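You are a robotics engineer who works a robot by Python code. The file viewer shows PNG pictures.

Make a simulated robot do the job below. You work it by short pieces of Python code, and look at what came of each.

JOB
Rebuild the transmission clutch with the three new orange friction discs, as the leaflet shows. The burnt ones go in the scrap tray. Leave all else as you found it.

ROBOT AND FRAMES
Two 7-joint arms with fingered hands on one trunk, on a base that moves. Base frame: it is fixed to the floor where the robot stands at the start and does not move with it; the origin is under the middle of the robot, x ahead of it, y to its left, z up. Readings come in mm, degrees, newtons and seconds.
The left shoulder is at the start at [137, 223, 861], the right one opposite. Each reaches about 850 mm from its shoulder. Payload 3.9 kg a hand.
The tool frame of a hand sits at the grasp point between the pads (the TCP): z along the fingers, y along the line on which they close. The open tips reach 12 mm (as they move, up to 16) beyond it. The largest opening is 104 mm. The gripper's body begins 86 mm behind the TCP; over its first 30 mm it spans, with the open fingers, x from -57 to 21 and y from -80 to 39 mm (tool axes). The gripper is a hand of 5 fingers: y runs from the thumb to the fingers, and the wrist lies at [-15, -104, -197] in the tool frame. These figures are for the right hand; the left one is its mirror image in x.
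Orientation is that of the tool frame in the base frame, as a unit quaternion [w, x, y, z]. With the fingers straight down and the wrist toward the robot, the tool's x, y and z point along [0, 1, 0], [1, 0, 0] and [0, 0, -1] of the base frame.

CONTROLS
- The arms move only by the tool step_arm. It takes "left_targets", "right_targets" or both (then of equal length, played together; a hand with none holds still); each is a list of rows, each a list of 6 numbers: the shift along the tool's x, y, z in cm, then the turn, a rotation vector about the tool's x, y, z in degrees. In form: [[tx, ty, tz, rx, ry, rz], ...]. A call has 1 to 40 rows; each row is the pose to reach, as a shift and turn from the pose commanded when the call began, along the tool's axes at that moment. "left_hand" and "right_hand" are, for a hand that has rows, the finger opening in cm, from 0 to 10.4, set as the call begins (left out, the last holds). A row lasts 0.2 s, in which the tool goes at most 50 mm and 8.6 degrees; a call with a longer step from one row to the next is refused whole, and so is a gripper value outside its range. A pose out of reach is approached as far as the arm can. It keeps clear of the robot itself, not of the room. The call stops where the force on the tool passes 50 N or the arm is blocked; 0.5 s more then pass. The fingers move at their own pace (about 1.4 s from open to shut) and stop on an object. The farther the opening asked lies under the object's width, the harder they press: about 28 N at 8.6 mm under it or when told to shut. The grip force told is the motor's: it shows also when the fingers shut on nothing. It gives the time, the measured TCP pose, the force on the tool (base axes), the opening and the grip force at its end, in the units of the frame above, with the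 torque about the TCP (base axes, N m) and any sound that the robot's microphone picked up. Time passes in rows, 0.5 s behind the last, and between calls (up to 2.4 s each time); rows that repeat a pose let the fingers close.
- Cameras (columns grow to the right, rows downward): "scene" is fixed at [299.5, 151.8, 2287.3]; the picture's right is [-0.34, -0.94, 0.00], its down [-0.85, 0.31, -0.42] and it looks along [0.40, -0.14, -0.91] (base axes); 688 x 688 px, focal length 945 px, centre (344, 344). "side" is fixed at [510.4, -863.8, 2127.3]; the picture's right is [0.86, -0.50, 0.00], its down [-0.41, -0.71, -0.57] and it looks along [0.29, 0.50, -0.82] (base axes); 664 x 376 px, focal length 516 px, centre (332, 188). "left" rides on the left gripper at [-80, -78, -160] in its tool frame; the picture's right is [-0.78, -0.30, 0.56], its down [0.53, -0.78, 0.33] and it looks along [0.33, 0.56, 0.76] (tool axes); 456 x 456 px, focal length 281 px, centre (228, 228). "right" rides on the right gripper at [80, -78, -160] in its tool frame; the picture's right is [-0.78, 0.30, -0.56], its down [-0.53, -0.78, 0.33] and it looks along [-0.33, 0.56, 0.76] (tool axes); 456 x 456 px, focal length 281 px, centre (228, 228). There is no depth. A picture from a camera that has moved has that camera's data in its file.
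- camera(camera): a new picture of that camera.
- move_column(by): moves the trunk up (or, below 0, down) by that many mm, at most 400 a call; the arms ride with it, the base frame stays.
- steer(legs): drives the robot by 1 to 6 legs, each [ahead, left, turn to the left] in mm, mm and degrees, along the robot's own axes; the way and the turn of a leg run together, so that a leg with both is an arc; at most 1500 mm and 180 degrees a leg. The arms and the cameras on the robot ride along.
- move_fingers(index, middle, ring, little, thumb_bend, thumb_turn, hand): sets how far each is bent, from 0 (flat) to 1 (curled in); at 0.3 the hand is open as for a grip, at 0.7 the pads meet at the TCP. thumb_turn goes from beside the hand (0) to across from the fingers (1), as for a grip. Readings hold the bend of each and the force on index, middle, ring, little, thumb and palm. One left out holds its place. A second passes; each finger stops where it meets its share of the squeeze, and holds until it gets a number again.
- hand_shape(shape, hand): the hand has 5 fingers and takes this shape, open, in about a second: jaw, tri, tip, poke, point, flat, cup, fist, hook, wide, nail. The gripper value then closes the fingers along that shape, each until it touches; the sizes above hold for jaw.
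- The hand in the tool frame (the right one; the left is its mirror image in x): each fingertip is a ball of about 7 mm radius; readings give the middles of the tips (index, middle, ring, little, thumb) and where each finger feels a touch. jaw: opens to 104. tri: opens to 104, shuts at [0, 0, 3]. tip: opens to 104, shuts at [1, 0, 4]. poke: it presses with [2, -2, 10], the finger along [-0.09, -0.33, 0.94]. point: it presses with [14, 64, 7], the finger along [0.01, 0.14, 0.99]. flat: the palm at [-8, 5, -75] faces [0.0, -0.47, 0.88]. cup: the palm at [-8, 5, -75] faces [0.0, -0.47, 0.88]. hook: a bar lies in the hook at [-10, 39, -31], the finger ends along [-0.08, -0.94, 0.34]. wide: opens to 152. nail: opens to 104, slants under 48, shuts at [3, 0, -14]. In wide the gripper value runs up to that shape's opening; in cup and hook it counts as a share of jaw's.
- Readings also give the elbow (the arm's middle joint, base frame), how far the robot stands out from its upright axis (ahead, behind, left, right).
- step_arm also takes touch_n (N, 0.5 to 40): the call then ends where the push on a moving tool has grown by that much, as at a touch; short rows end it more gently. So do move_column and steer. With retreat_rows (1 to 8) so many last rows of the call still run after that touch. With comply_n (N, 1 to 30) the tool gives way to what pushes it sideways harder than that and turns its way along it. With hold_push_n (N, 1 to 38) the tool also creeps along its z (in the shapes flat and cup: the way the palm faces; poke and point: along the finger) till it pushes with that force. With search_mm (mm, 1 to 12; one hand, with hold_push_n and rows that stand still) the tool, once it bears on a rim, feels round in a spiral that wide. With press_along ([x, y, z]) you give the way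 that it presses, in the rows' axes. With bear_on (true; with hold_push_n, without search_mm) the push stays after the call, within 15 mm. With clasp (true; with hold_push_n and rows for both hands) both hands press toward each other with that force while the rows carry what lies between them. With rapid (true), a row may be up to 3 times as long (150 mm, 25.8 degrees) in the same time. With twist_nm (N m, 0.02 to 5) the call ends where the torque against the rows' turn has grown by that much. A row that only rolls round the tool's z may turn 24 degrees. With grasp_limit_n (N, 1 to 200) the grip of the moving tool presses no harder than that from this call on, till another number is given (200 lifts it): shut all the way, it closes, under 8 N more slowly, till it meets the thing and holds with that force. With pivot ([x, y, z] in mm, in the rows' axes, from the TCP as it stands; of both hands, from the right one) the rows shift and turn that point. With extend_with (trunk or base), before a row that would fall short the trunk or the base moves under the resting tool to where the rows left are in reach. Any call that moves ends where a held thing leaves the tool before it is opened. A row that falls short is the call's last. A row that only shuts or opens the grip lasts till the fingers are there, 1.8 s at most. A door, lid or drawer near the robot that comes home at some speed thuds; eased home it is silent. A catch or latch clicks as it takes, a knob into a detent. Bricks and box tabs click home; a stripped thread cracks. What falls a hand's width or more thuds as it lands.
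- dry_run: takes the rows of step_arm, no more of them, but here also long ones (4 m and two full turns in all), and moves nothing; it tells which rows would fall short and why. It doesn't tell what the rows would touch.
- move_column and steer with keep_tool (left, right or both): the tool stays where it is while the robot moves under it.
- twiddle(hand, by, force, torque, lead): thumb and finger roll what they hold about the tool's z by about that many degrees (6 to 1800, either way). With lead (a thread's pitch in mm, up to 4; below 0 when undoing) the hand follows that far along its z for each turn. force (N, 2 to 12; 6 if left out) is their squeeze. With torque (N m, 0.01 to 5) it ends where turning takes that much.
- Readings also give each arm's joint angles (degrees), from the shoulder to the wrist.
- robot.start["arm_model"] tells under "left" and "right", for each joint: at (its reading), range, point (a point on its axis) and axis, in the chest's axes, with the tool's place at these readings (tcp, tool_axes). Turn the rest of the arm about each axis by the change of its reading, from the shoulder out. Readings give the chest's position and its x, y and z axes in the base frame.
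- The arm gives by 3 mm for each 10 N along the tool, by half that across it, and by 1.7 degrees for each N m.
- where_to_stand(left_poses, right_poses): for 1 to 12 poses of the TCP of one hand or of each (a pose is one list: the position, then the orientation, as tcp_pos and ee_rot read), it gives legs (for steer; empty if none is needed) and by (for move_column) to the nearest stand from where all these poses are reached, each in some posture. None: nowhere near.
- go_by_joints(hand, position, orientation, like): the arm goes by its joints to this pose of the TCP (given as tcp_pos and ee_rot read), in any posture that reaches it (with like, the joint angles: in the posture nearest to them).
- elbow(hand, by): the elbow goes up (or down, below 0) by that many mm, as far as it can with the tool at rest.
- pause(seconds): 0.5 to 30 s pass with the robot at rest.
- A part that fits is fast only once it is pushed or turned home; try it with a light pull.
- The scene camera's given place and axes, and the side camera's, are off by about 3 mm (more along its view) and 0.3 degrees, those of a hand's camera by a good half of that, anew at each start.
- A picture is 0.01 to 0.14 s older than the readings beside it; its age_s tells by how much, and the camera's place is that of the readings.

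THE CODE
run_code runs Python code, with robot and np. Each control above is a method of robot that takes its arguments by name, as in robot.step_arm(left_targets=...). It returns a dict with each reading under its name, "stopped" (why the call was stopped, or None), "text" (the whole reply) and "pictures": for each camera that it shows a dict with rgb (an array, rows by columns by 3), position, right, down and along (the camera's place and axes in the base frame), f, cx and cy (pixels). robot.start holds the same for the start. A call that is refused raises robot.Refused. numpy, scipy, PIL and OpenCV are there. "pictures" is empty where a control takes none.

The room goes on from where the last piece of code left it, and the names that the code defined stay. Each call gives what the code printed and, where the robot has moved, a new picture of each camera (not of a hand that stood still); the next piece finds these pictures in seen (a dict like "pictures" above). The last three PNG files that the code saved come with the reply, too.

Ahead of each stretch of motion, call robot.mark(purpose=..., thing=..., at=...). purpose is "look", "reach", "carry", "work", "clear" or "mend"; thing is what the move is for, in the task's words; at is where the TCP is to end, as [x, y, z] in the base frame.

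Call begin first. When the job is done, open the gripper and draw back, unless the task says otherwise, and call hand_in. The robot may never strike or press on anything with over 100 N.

Request:
begin()

```text
The code runs in /workdir/runs/start0.
clock: 0.0
left_tcp_pos: [587.5, 139.0, 1020.3]
left_ee_rot: [0.0, 0.707, 0.707, 0.0]
left_contact_force: [-0.9, -0.3, -0.3]
left_moment: [0.01, 0.02, 0.0]
left_grip_width: 103.6
left_finger_force: 0.0
left_shape: jaw
left_bend: [0.3, 0.3, 0.3, 0.3, 0.3, 0.97]
left_finger forces: [0.0, 0.0, 0.0, 0.1, 0.0, 0.1]
left_fingertips: [[-6.6, 57.8, 3.1], [11.0, 59.1, 4.1], [28.0, 58.8, 0.4], [42.4, 56.6, -19.2], [-0.4, -58.3, 1.9]]
left_joint angles: [143.4, 26.4, -57.8, 82.3, 75.5, -115.4, 50.0]
left_elbow: [402.4, 353.5, 1005.6]
right_tcp_pos: [417.5, -264.5, 1021.6]
right_ee_rot: [-0.001, 0.707, 0.707, -0.001]
right_contact_force: [-0.1, -0.1, -0.1]
right_moment: [-0.01, 0.0, 0.03]
right_grip_width: 103.6
right_finger_force: 0.1
right_shape: jaw
right_bend: [0.3, 0.3, 0.3, 0.3, 0.3, 0.97]
right_finger forces: [0.0, 0.0, 0.1, 0.0, 0.1, 0.1]
right_fingertips: [[5.8, 58.5, 2.7], [-11.1, 59.5, 4.1], [-27.8, 59.8, -0.1], [-43.1, 57.2, -18.8], [0.3, -58.7, 2.3]]
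right_joint angles: [36.7, 130.1, 42.7, 108.3, 125.6, -86.4, 41.0]
right_elbow: [111.5, -463.3, 1081.6]
trunk travel left (down, up): [-25.0, 366.0]
robot x, y, heading: [-5.4, -0.2, 0.1]
stands out: [664.0, 462.0, 433.0, 546.0]
chest position: [103.2, 0.7, 877.7]
chest axes: [[0.8898, 0.0003, -0.4564], [0.0, 1.0, 0.0007], [0.4564, -0.0006, 0.8898]]
at 0 s; pictures: scene, right, left, side
```

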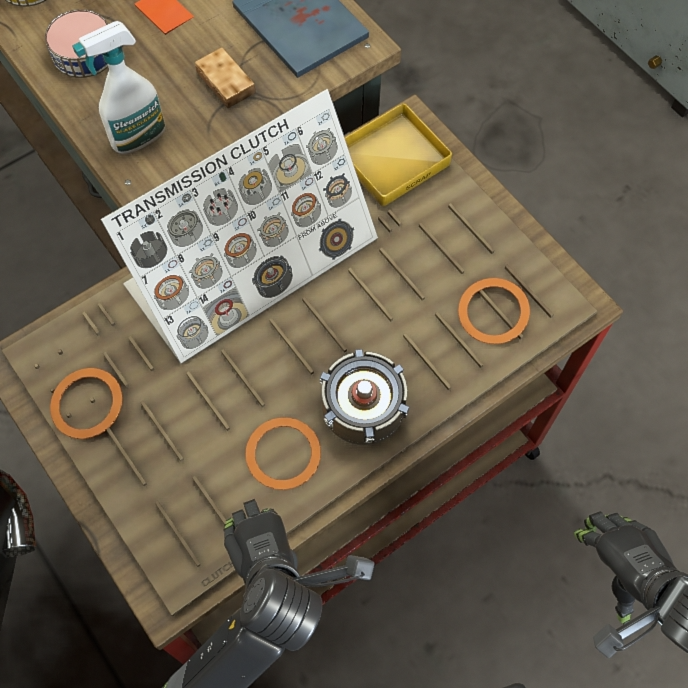

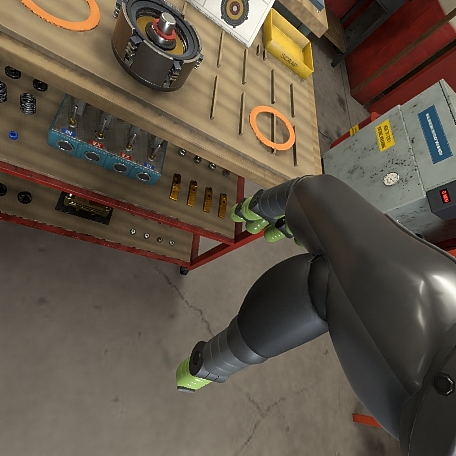

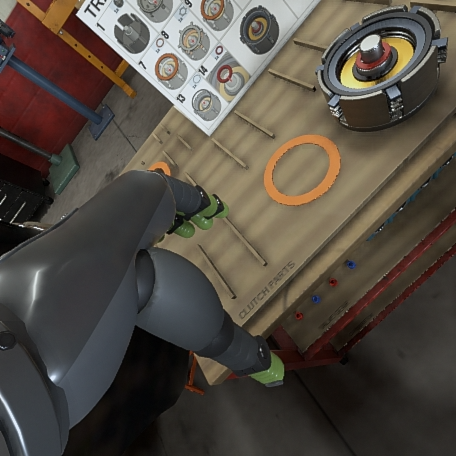

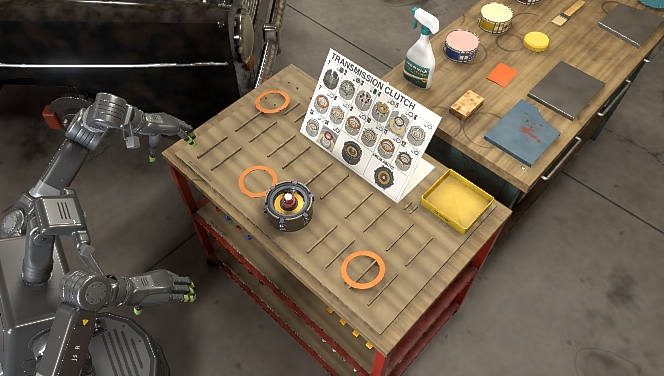

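```python
from PIL import Image
import cv2, os
print(os.getcwd())
print(robot.start.keys())
P=robot.start['pictures']
for k,v in P.items():
    print(k, {kk:(vv if kk!='rgb' else vv.shape) for kk,vv in v.items()})
def crop(img,box,s,name,interp=cv2.INTER_CUBIC):
    x0,y0,x1,y1=box
    im=cv2.resize(np.ascontiguousarray(img[y0:y1,x0:x1]),None,fx=s,fy=s,interpolation=interp)
    Image.fromarray(im).save(name)
    return im
crop(P['scene']['rgb'],(90,80,390,370),4,'a.png')
crop(P['scene']['rgb'],(300,330,430,460),8,'b.png')
crop(P['left']['rgb'],(300,0,456,150),7,'c.png')
print(robot.start['arm_model'])
```

```text
/workdir/runs/start0
dict_keys(['stopped', 'text', 'clock', 'left_tcp_pos', 'left_ee_rot', 'left_contact_force', 'left_moment', 'left_grip_width', 'left_finger_force', 'left_shape', 'left_bend', 'left_finger forces', 'left_fingertips', 'left_joint angles', 'left_elbow', 'right_tcp_pos', 'right_ee_rot', 'right_contact_force', 'right_moment', 'right_grip_width', 'right_finger_force', 'right_shape', 'right_bend', 'right_finger forces', 'right_fingertips', 'right_joint angles', 'right_elbow', 'trunk travel left (down, up)', 'robot x, y, heading', 'stands out', 'chest position', 'chest axes', 'pictures', 'arm_model'])
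scene {'position': array([ 299.5,  151.8, 2287.3]), 'right': array([-0.3389, -0.9408,  0.    ]), 'down': array([-0.8523,  0.307 , -0.4236]), 'along': array([ 0.3985, -0.1435, -0.9059]), 'f': 945.1, 'cx': 344.0, 'cy': 344.0, 'age_s': 0.075, 'rgb': (688, 688, 3)}
right {'position': array([ 339.1, -185.2, 1179.9]), 'right': array([ 0.2966, -0.7762,  0.5563]), 'down': array([-0.7771, -0.5348, -0.3319]), 'along': array([ 0.5551, -0.3338, -0.7619]), 'f': 280.7, 'cx': 228.0, 'cy': 228.0, 'age_s': 0.04, 'rgb': (456, 456, 3)}
left {'position': array([ 511.1,   59.6, 1181.2]), 'right': array([-0.2973, -0.7764, -0.5558]), 'down': array([-0.7775,  0.5347, -0.331 ]), 'along': array([ 0.5542,  0.3336, -0.7626]), 'f': 280.7, 'cx': 228.0, 'cy': 228.0, 'age_s': 0.027, 'rgb': (456, 456, 3)}
side {'position': array([ 510.4, -863.8, 2127.3]), 'right': array([ 0.8645, -0.5027,  0.    ]), 'down': array([-0.412 , -0.7085, -0.573 ]), 'along': array([ 0.2881,  0.4954, -0.8195]), 'f': 516.5, 'cx': 332.0, 'cy': 188.0, 'age_s': 0.095, 'rgb': (376, 664, 3)}
{'left': {'at': [143.36, 26.37, -57.76, 82.31, 75.54, -115.37, 49.98], 'range': [[-66.0, 170.0], [-23.0, 147.0], [-147.0, 147.0], [2.0, 144.0], [-164.0, 164.0], [-115.0, 115.0], [-172.0, 172.0]], 'point': [[37.2, 154.1, -0.4], [37.2, 223.6, -0.4], [89.6, 267.3, 70.4], [207.6, 354.1, 247.9], [205.8, 298.0, 329.3], [178.5, 155.9, 475.4], [228.0, 155.9, 451.5]], 'axis': [[-0.0003, -1.0, 0.0006], [-0.8042, 0.0006, 0.5943], [-0.5326, -0.4444, -0.7203], [0.8209, -0.4784, -0.3119], [0.1329, 0.6911, -0.7104], [-0.3329, -0.644, -0.6888], [-0.9004, 0.0002, 0.435]], 'slides': [False, False, False, False, False, False, False], 'tcp': [361.6, 140.8, 347.8], 'tool_axes': [[-0.0003, 1.0, -0.0011], [0.8893, 0.0008, 0.4574], [0.4574, -0.0008, -0.8893]]}, 'right':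 {'at': [36.72, 130.1, 42.71, 108.33, 125.65, -86.38, 41.04], 'range': [[-66.0, 170.0], [-23.0, 147.0], [-147.0, 147.0], [2.0, 144.0], [-164.0, 164.0], [-115.0, 115.0], [-172.0, 172.0]], 'point': [[37.1, -153.0, -0.2], [37.1, -222.5, -0.2], [-0.9, -297.6, 50.5], [-84.2, -464.2, 185.9], [-52.6, -412.5, 264.0], [26.4, -277.7, 397.7], [75.9, -277.7, 373.8]], 'axis': [[-0.0003, -1.0, 0.0006], [-0.7997, -0.0001, -0.6004], [-0.387, -0.7645, 0.5156], [-0.8797, 0.4736, 0.042], [0.384, 0.6556, 0.6502], [0.2848, -0.7539, 0.592], [0.9008, -0.0007, -0.4343]], 'slides': [False, False, False, False, False, False, False], 'tcp': [209.6, -262.8, 270.2], 'tool_axes': [[0.0004, 1.0, -0.0007], [0.8889, 0.0, 0.4581], [0.4581, -0.0008, -0.8889]]}}
at 0 s; pictures: a.png, b.png, c.png
```

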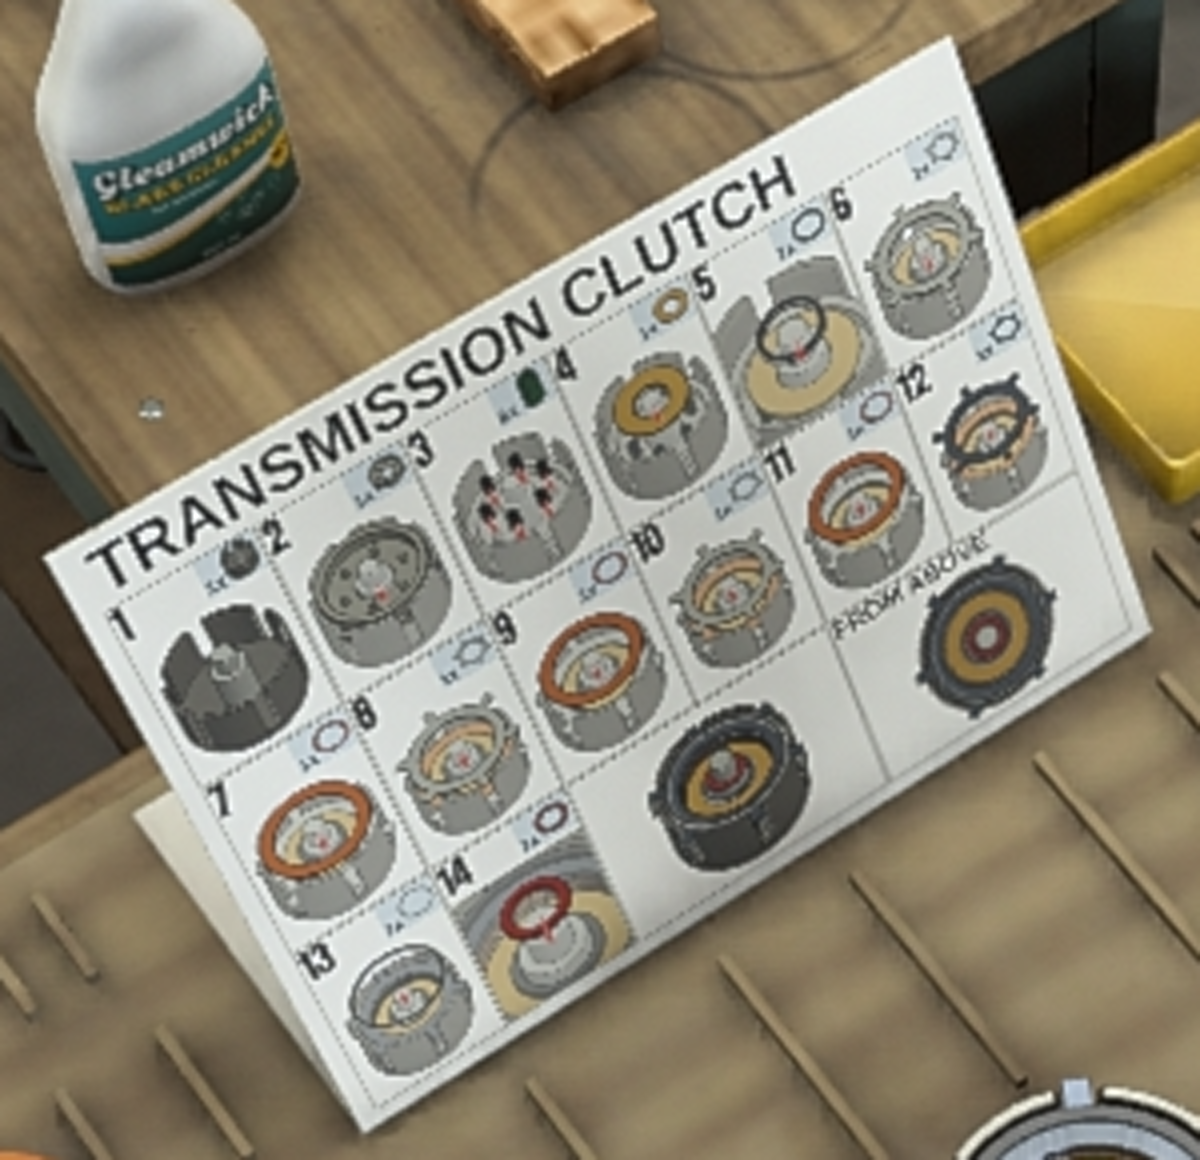

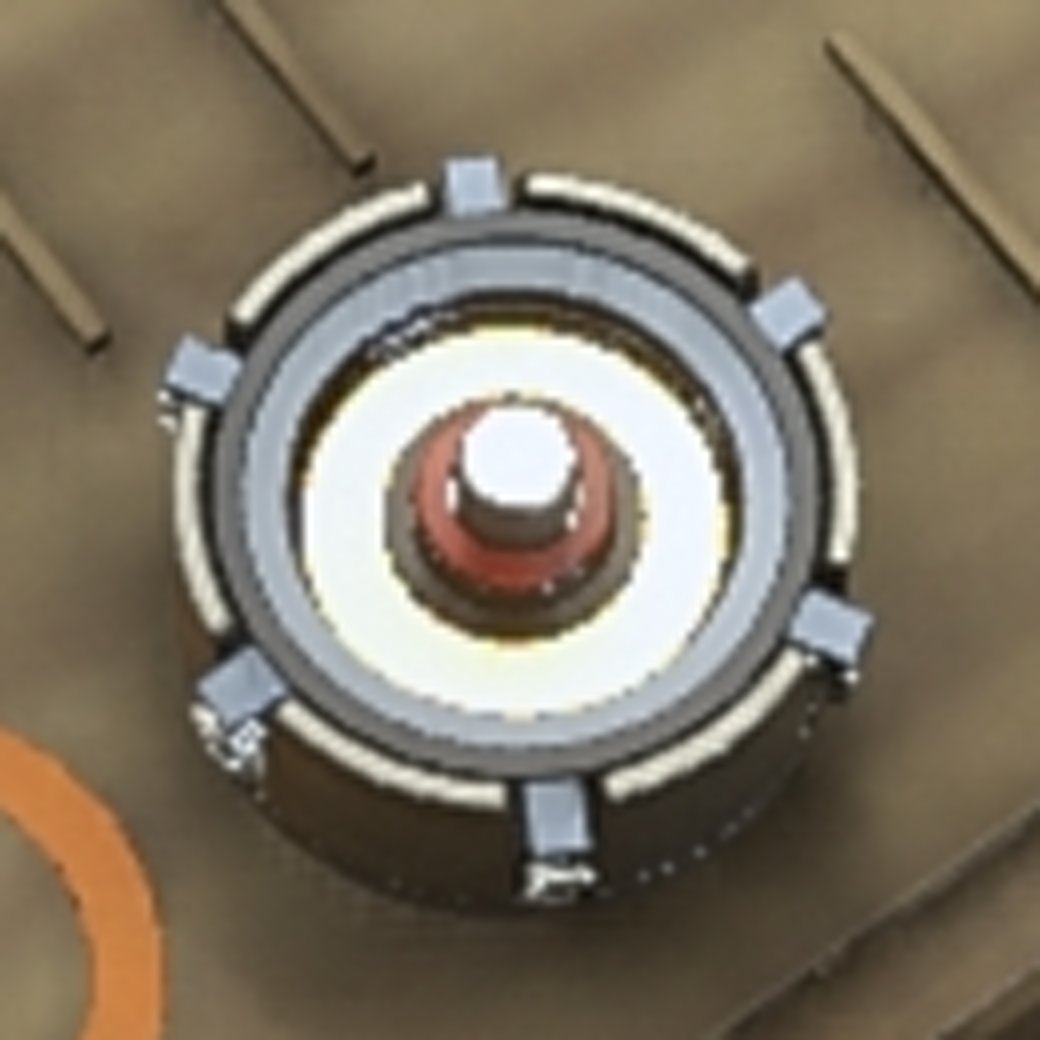

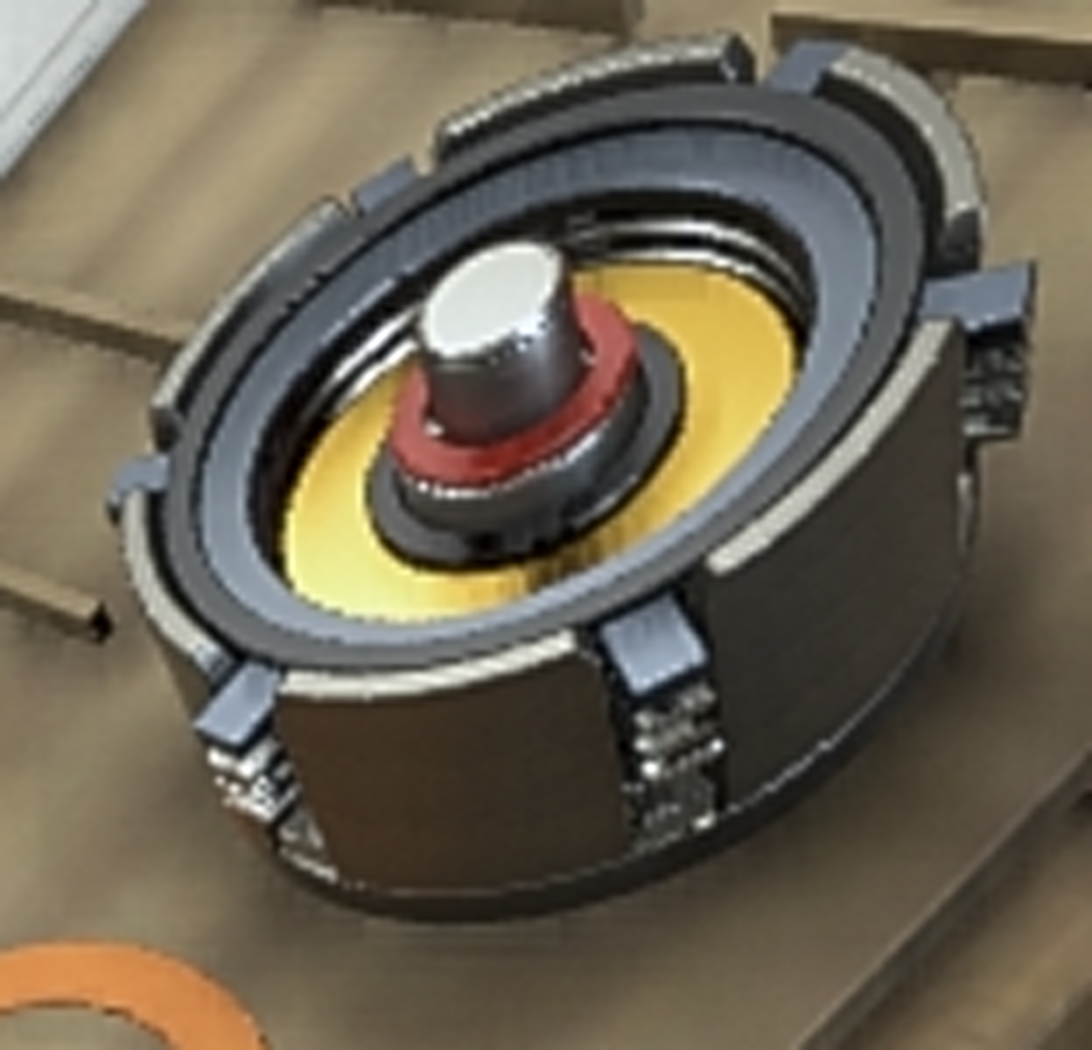

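```python
sc=P['scene']['rgb']
src=np.float32([[101.3,218.3],[327.3,89.2],[377.6,238.2],[181.3,363.0]])
W,H=1600,1100
M=cv2.getPerspectiveTransform(src-0.5+0.12,np.float32([[0,0],[W,0],[W,H],[0,H]]))
im=cv2.warpPerspective(sc,M,(W,H),flags=cv2.INTER_LANCZOS4)
Image.fromarray(im).save('a.png')
crop(P['left']['rgb'],(70,0,320,140),6,'b.png',cv2.INTER_LANCZOS4)
crop(P['right']['rgb'],(0,0,330,260),4,'c.png',cv2.INTER_LANCZOS4)
```

```text
at 0 s; pictures: a.png, b.png, c.png
```

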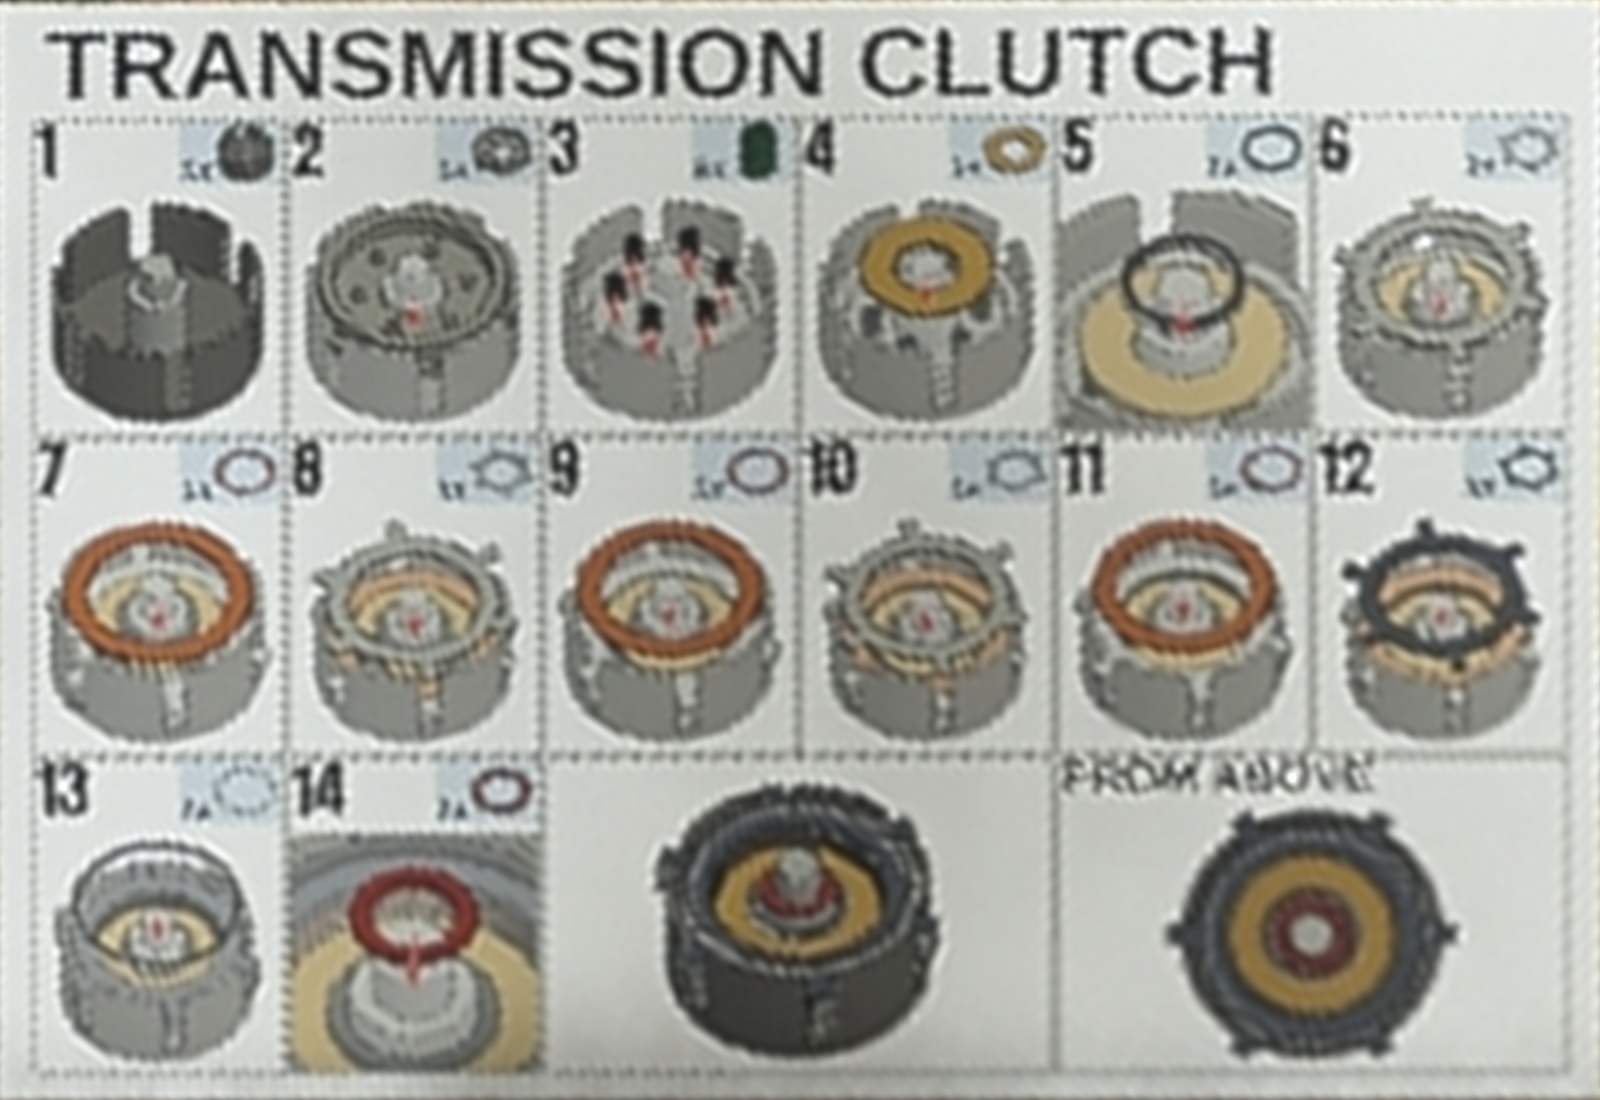

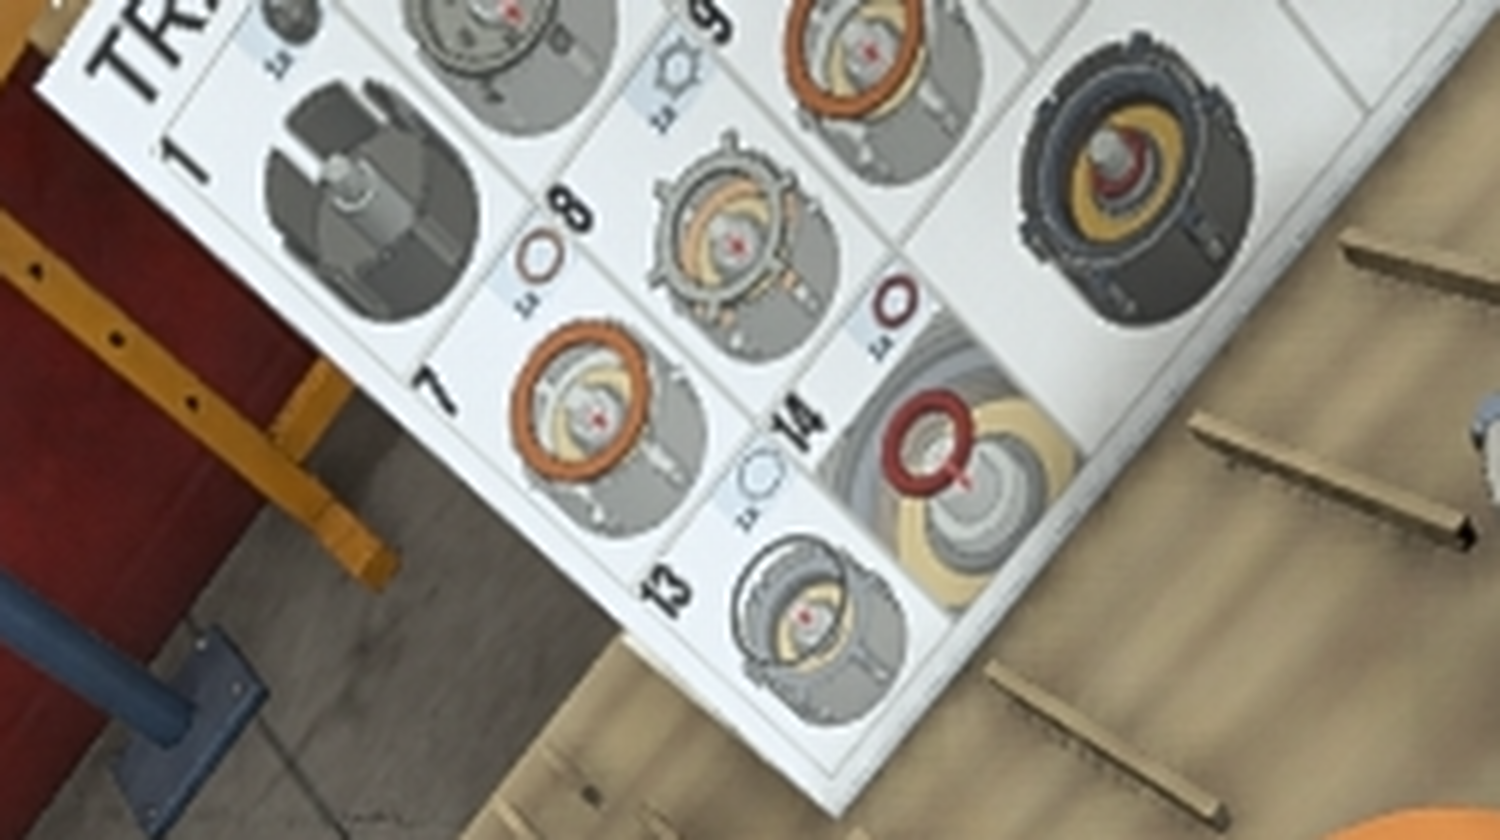

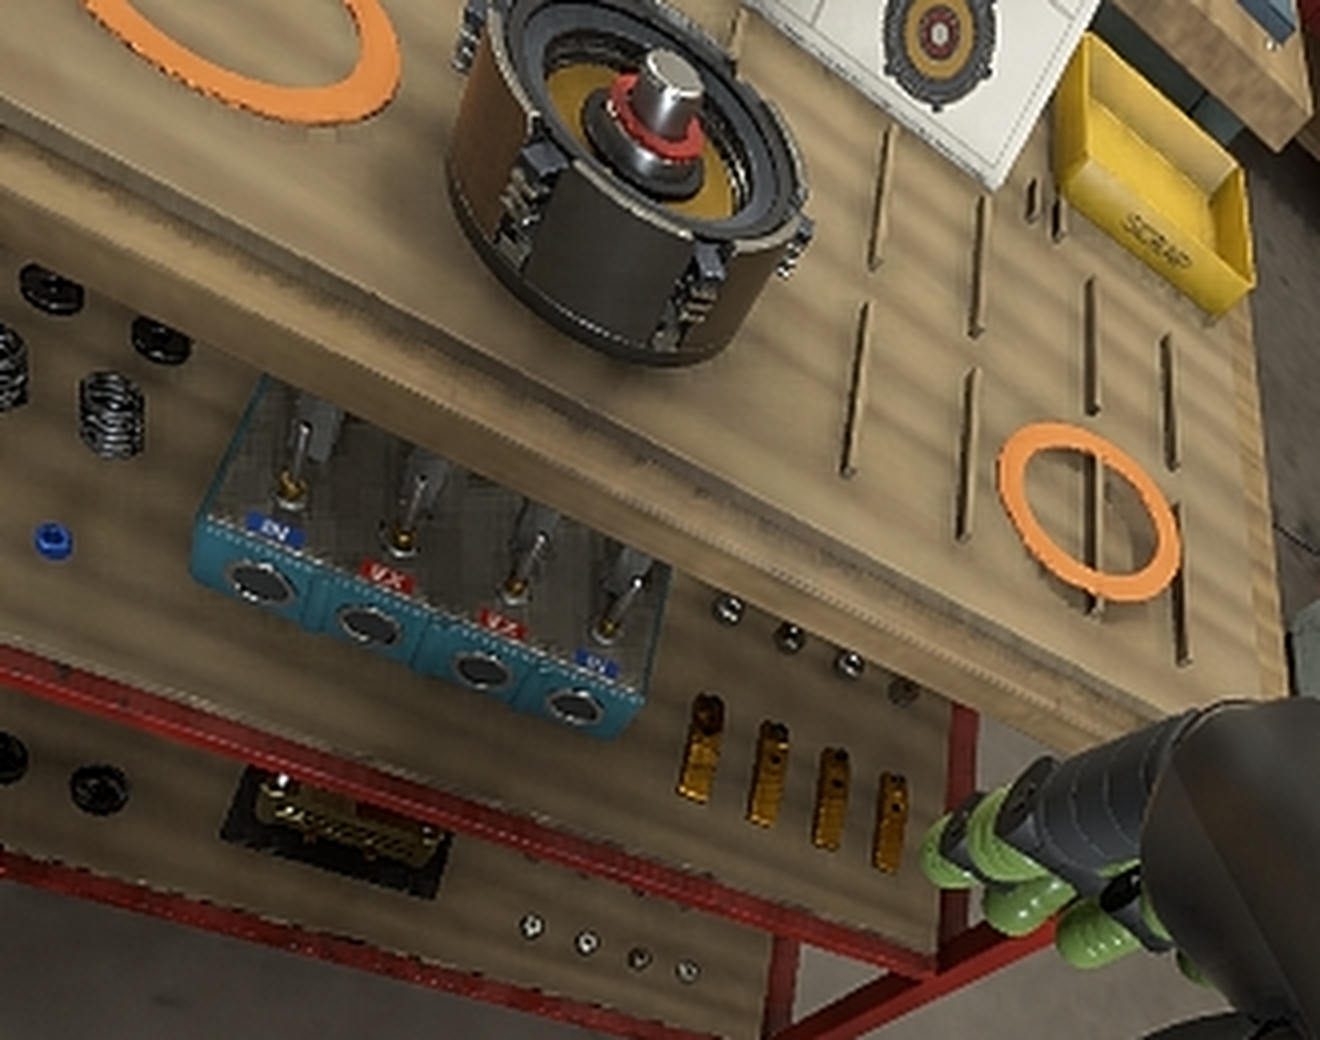

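```python
from scipy.spatial.transform import Rotation as Rot
from scipy.optimize import least_squares
def ray(c,u,v):
    d=np.array(c['along'])+ (u-c['cx'])/c['f']*np.array(c['right'])+(v-c['cy'])/c['f']*np.array(c['down'])
    return np.array(c['position'],float), d/np.linalg.norm(d)
def proj(c,X):
    X=np.atleast_2d(X)-np.array(c['position'])
    z=X@np.array(c['along'])
    return np.stack([c['cx']+c['f']*(X@np.array(c['right']))/z, c['cy']+c['f']*(X@np.array(c['down']))/z],-1)
def onz(c,u,v,z):
    o,d=ray(c,u,v); return o+d*(z-o[2])/d[2]
def tri(obs):
    A=np.zeros((3,3));b=np.zeros(3)
    for c,u,v in obs:
        o,d=ray(c,u,v);Mx=np.eye(3)-np.outer(d,d);A+=Mx;b+=Mx@o
    X=np.linalg.solve(A,b)
    return X,[np.round(proj(c,X)[0]-[u,v],1) for c,u,v in obs]
S0,D0,L0,R0=P['scene'],P['side'],P['left'],P['right']
print('shaft top',tri([(S0,300+518/8,330+455/8),(L0,300+492/7,298/7),(R0,675/4,72/4)]))
crop(D0['rgb'],(150,50,530,376),4,'a.png',cv2.INTER_LANCZOS4)
crop(S0['rgb'],(0,280,344,630),4,'b.png',cv2.INTER_LANCZOS4)
crop(S0['rgb'],(300,80,644,450),4,'c.png',cv2.INTER_LANCZOS4)
```

```text
shaft top (array([829.69492511, -79.52401503, 893.15913037]), [array([ 3. , -0.5]), array([-3.2,  3.5]), array([ 0.1, -1.1])])
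at 0 s; pictures: a.png, b.png, c.png
```

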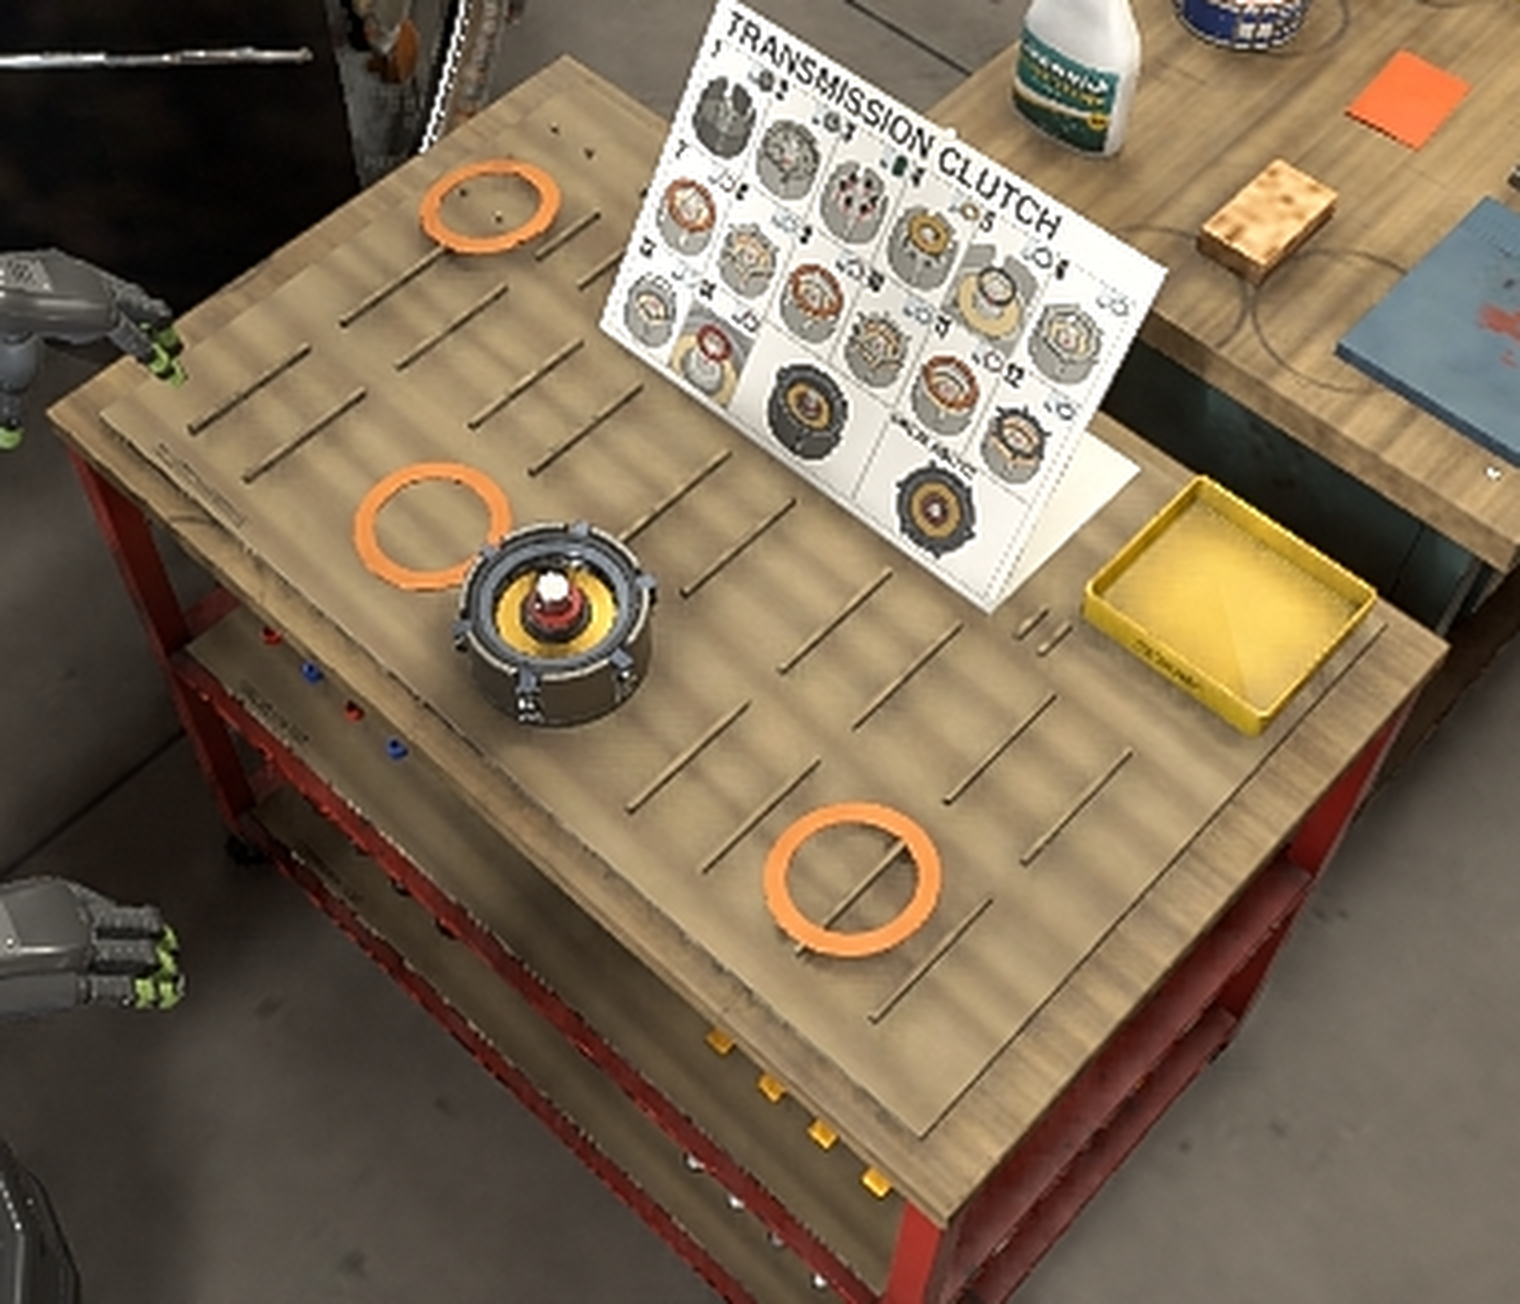

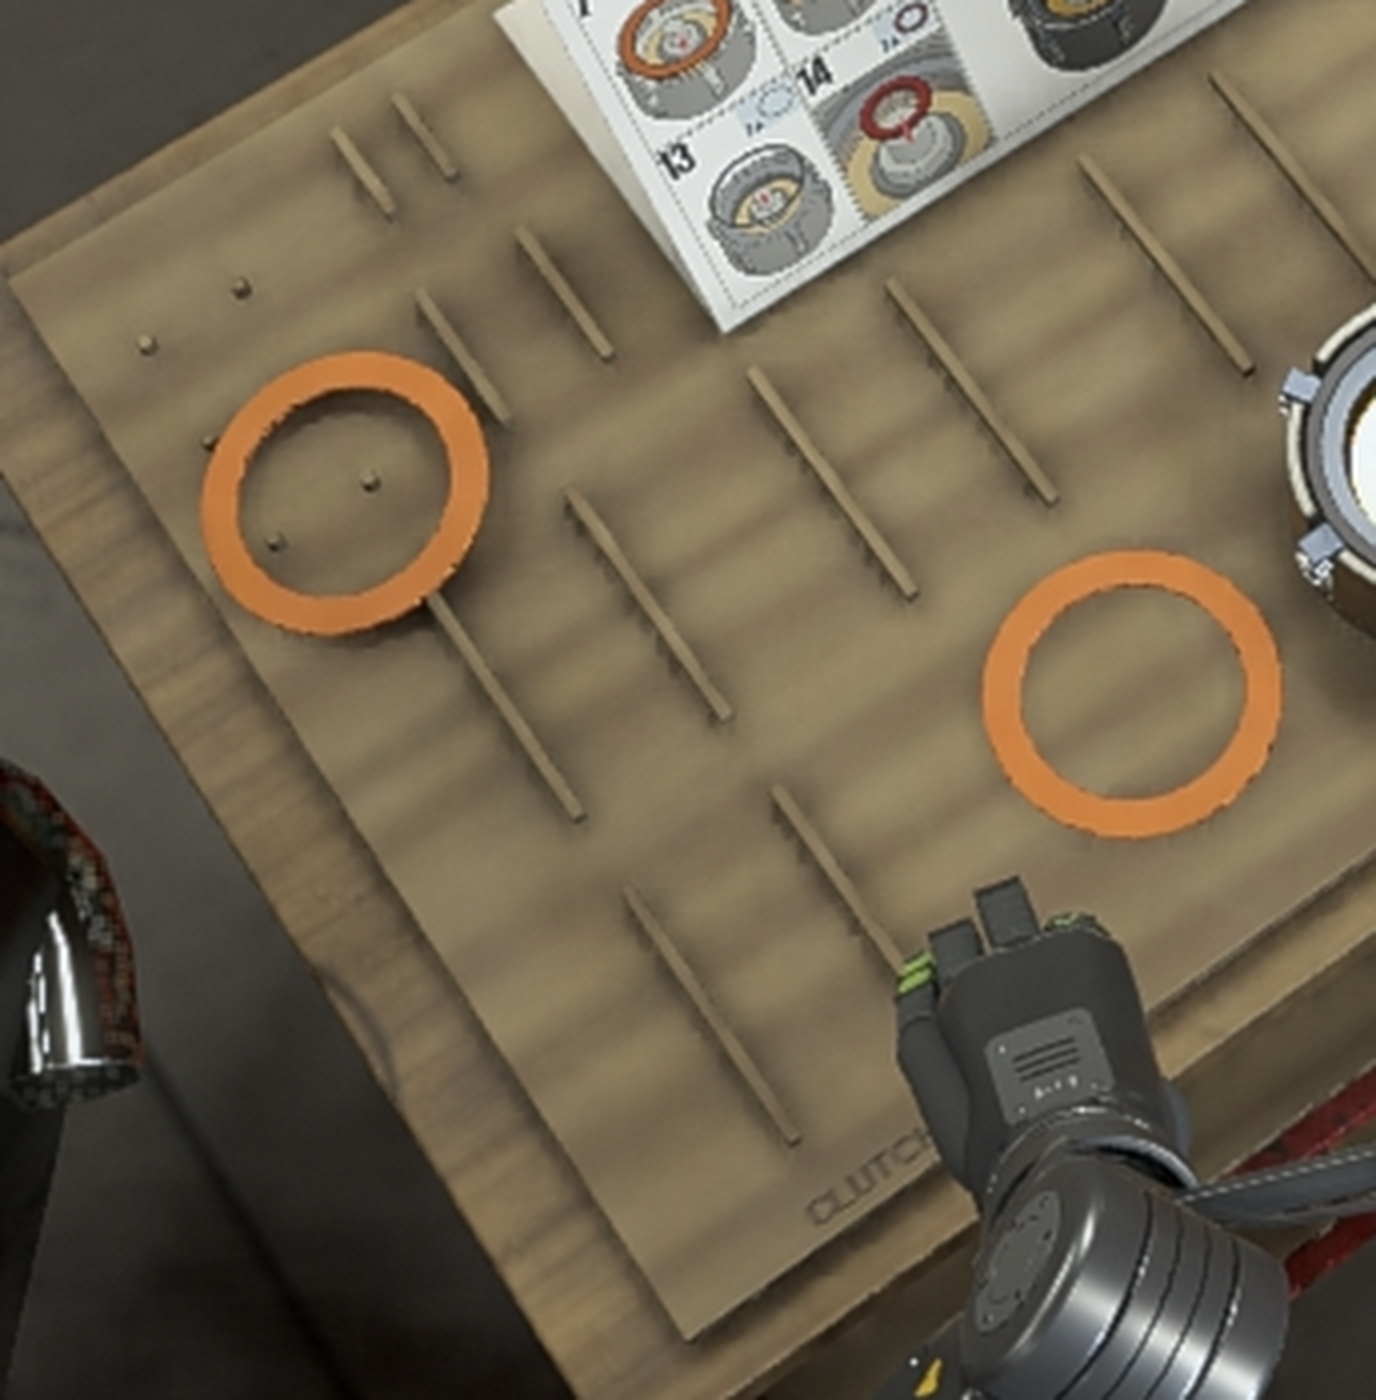

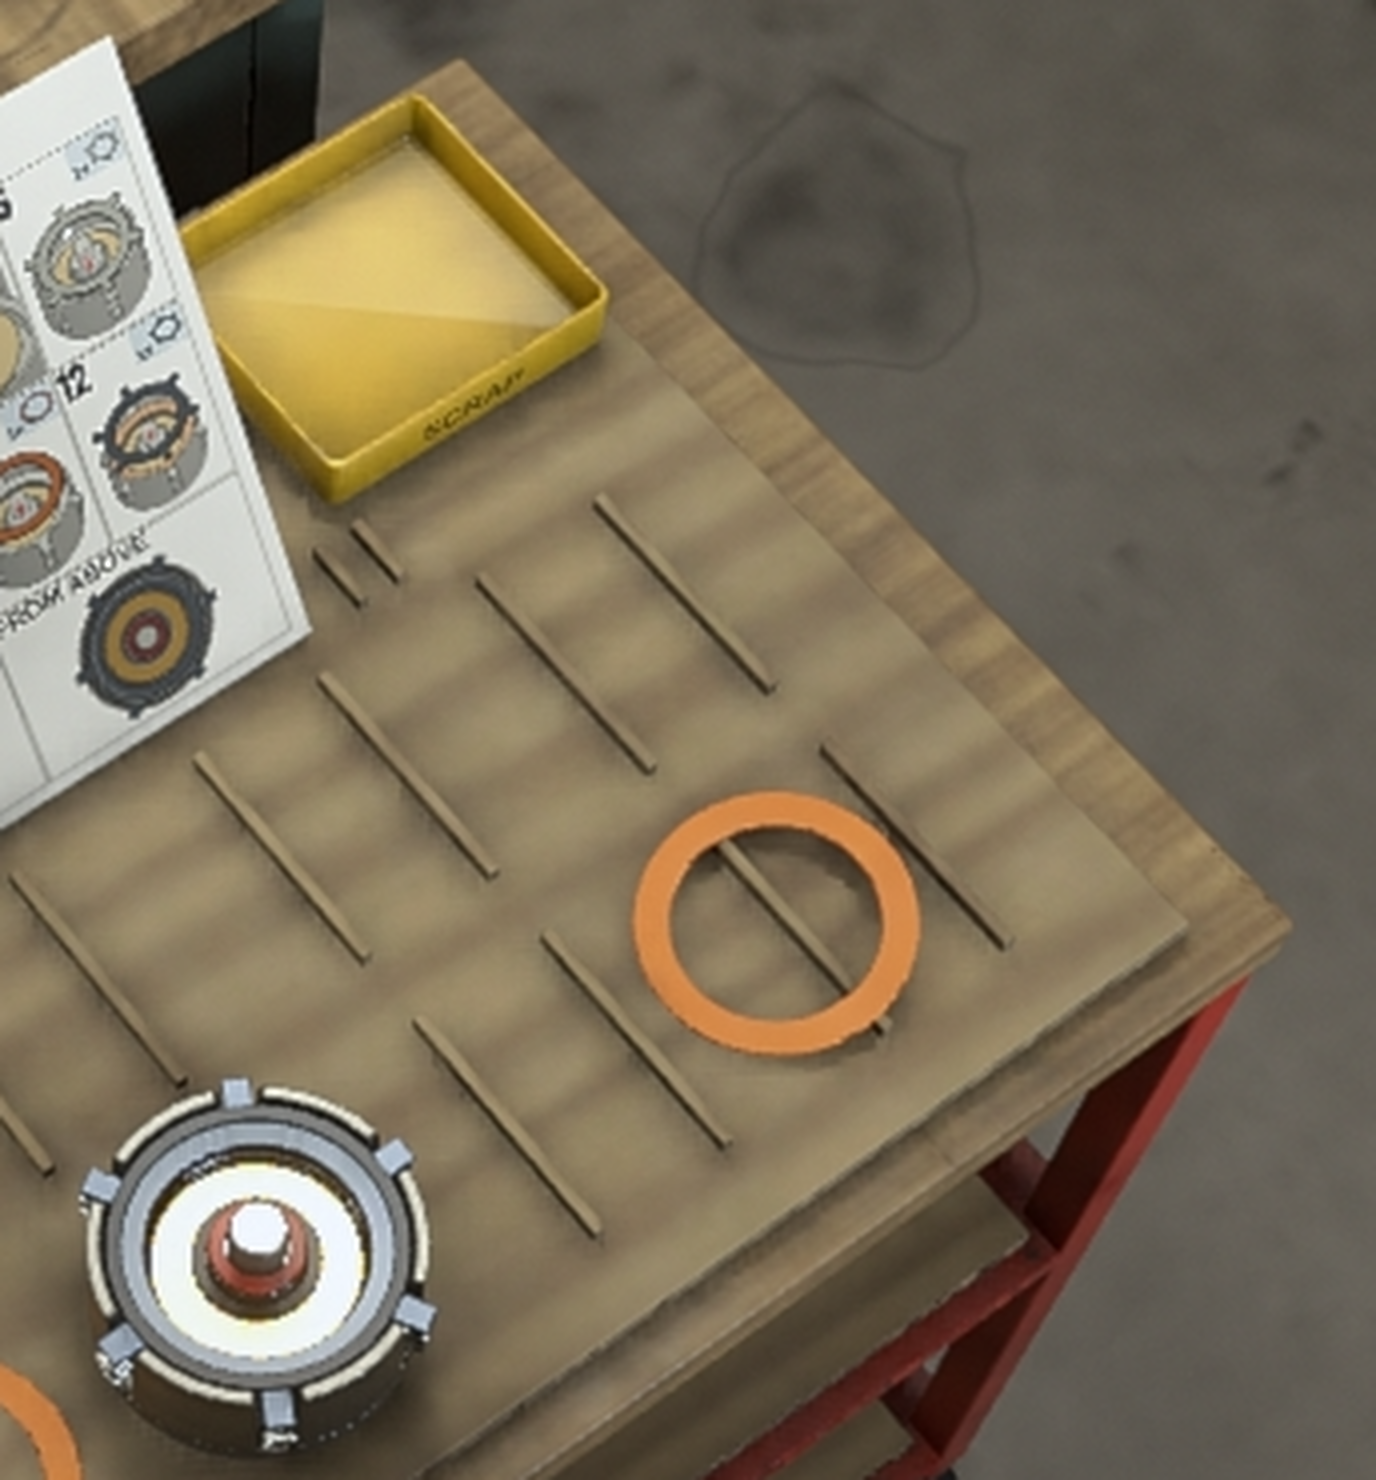

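```python
crop(L0['rgb'],(130,0,456,326),4,'a.png',cv2.INTER_LANCZOS4)
crop(R0['rgb'],(100,0,220,100),10,'b.png',cv2.INTER_LANCZOS4)
crop(D0['rgb'],(255,172,325,240),14,'c.png',cv2.INTER_LANCZOS4)
```

```text
at 0 s; pictures: a.png, b.png, c.png
```

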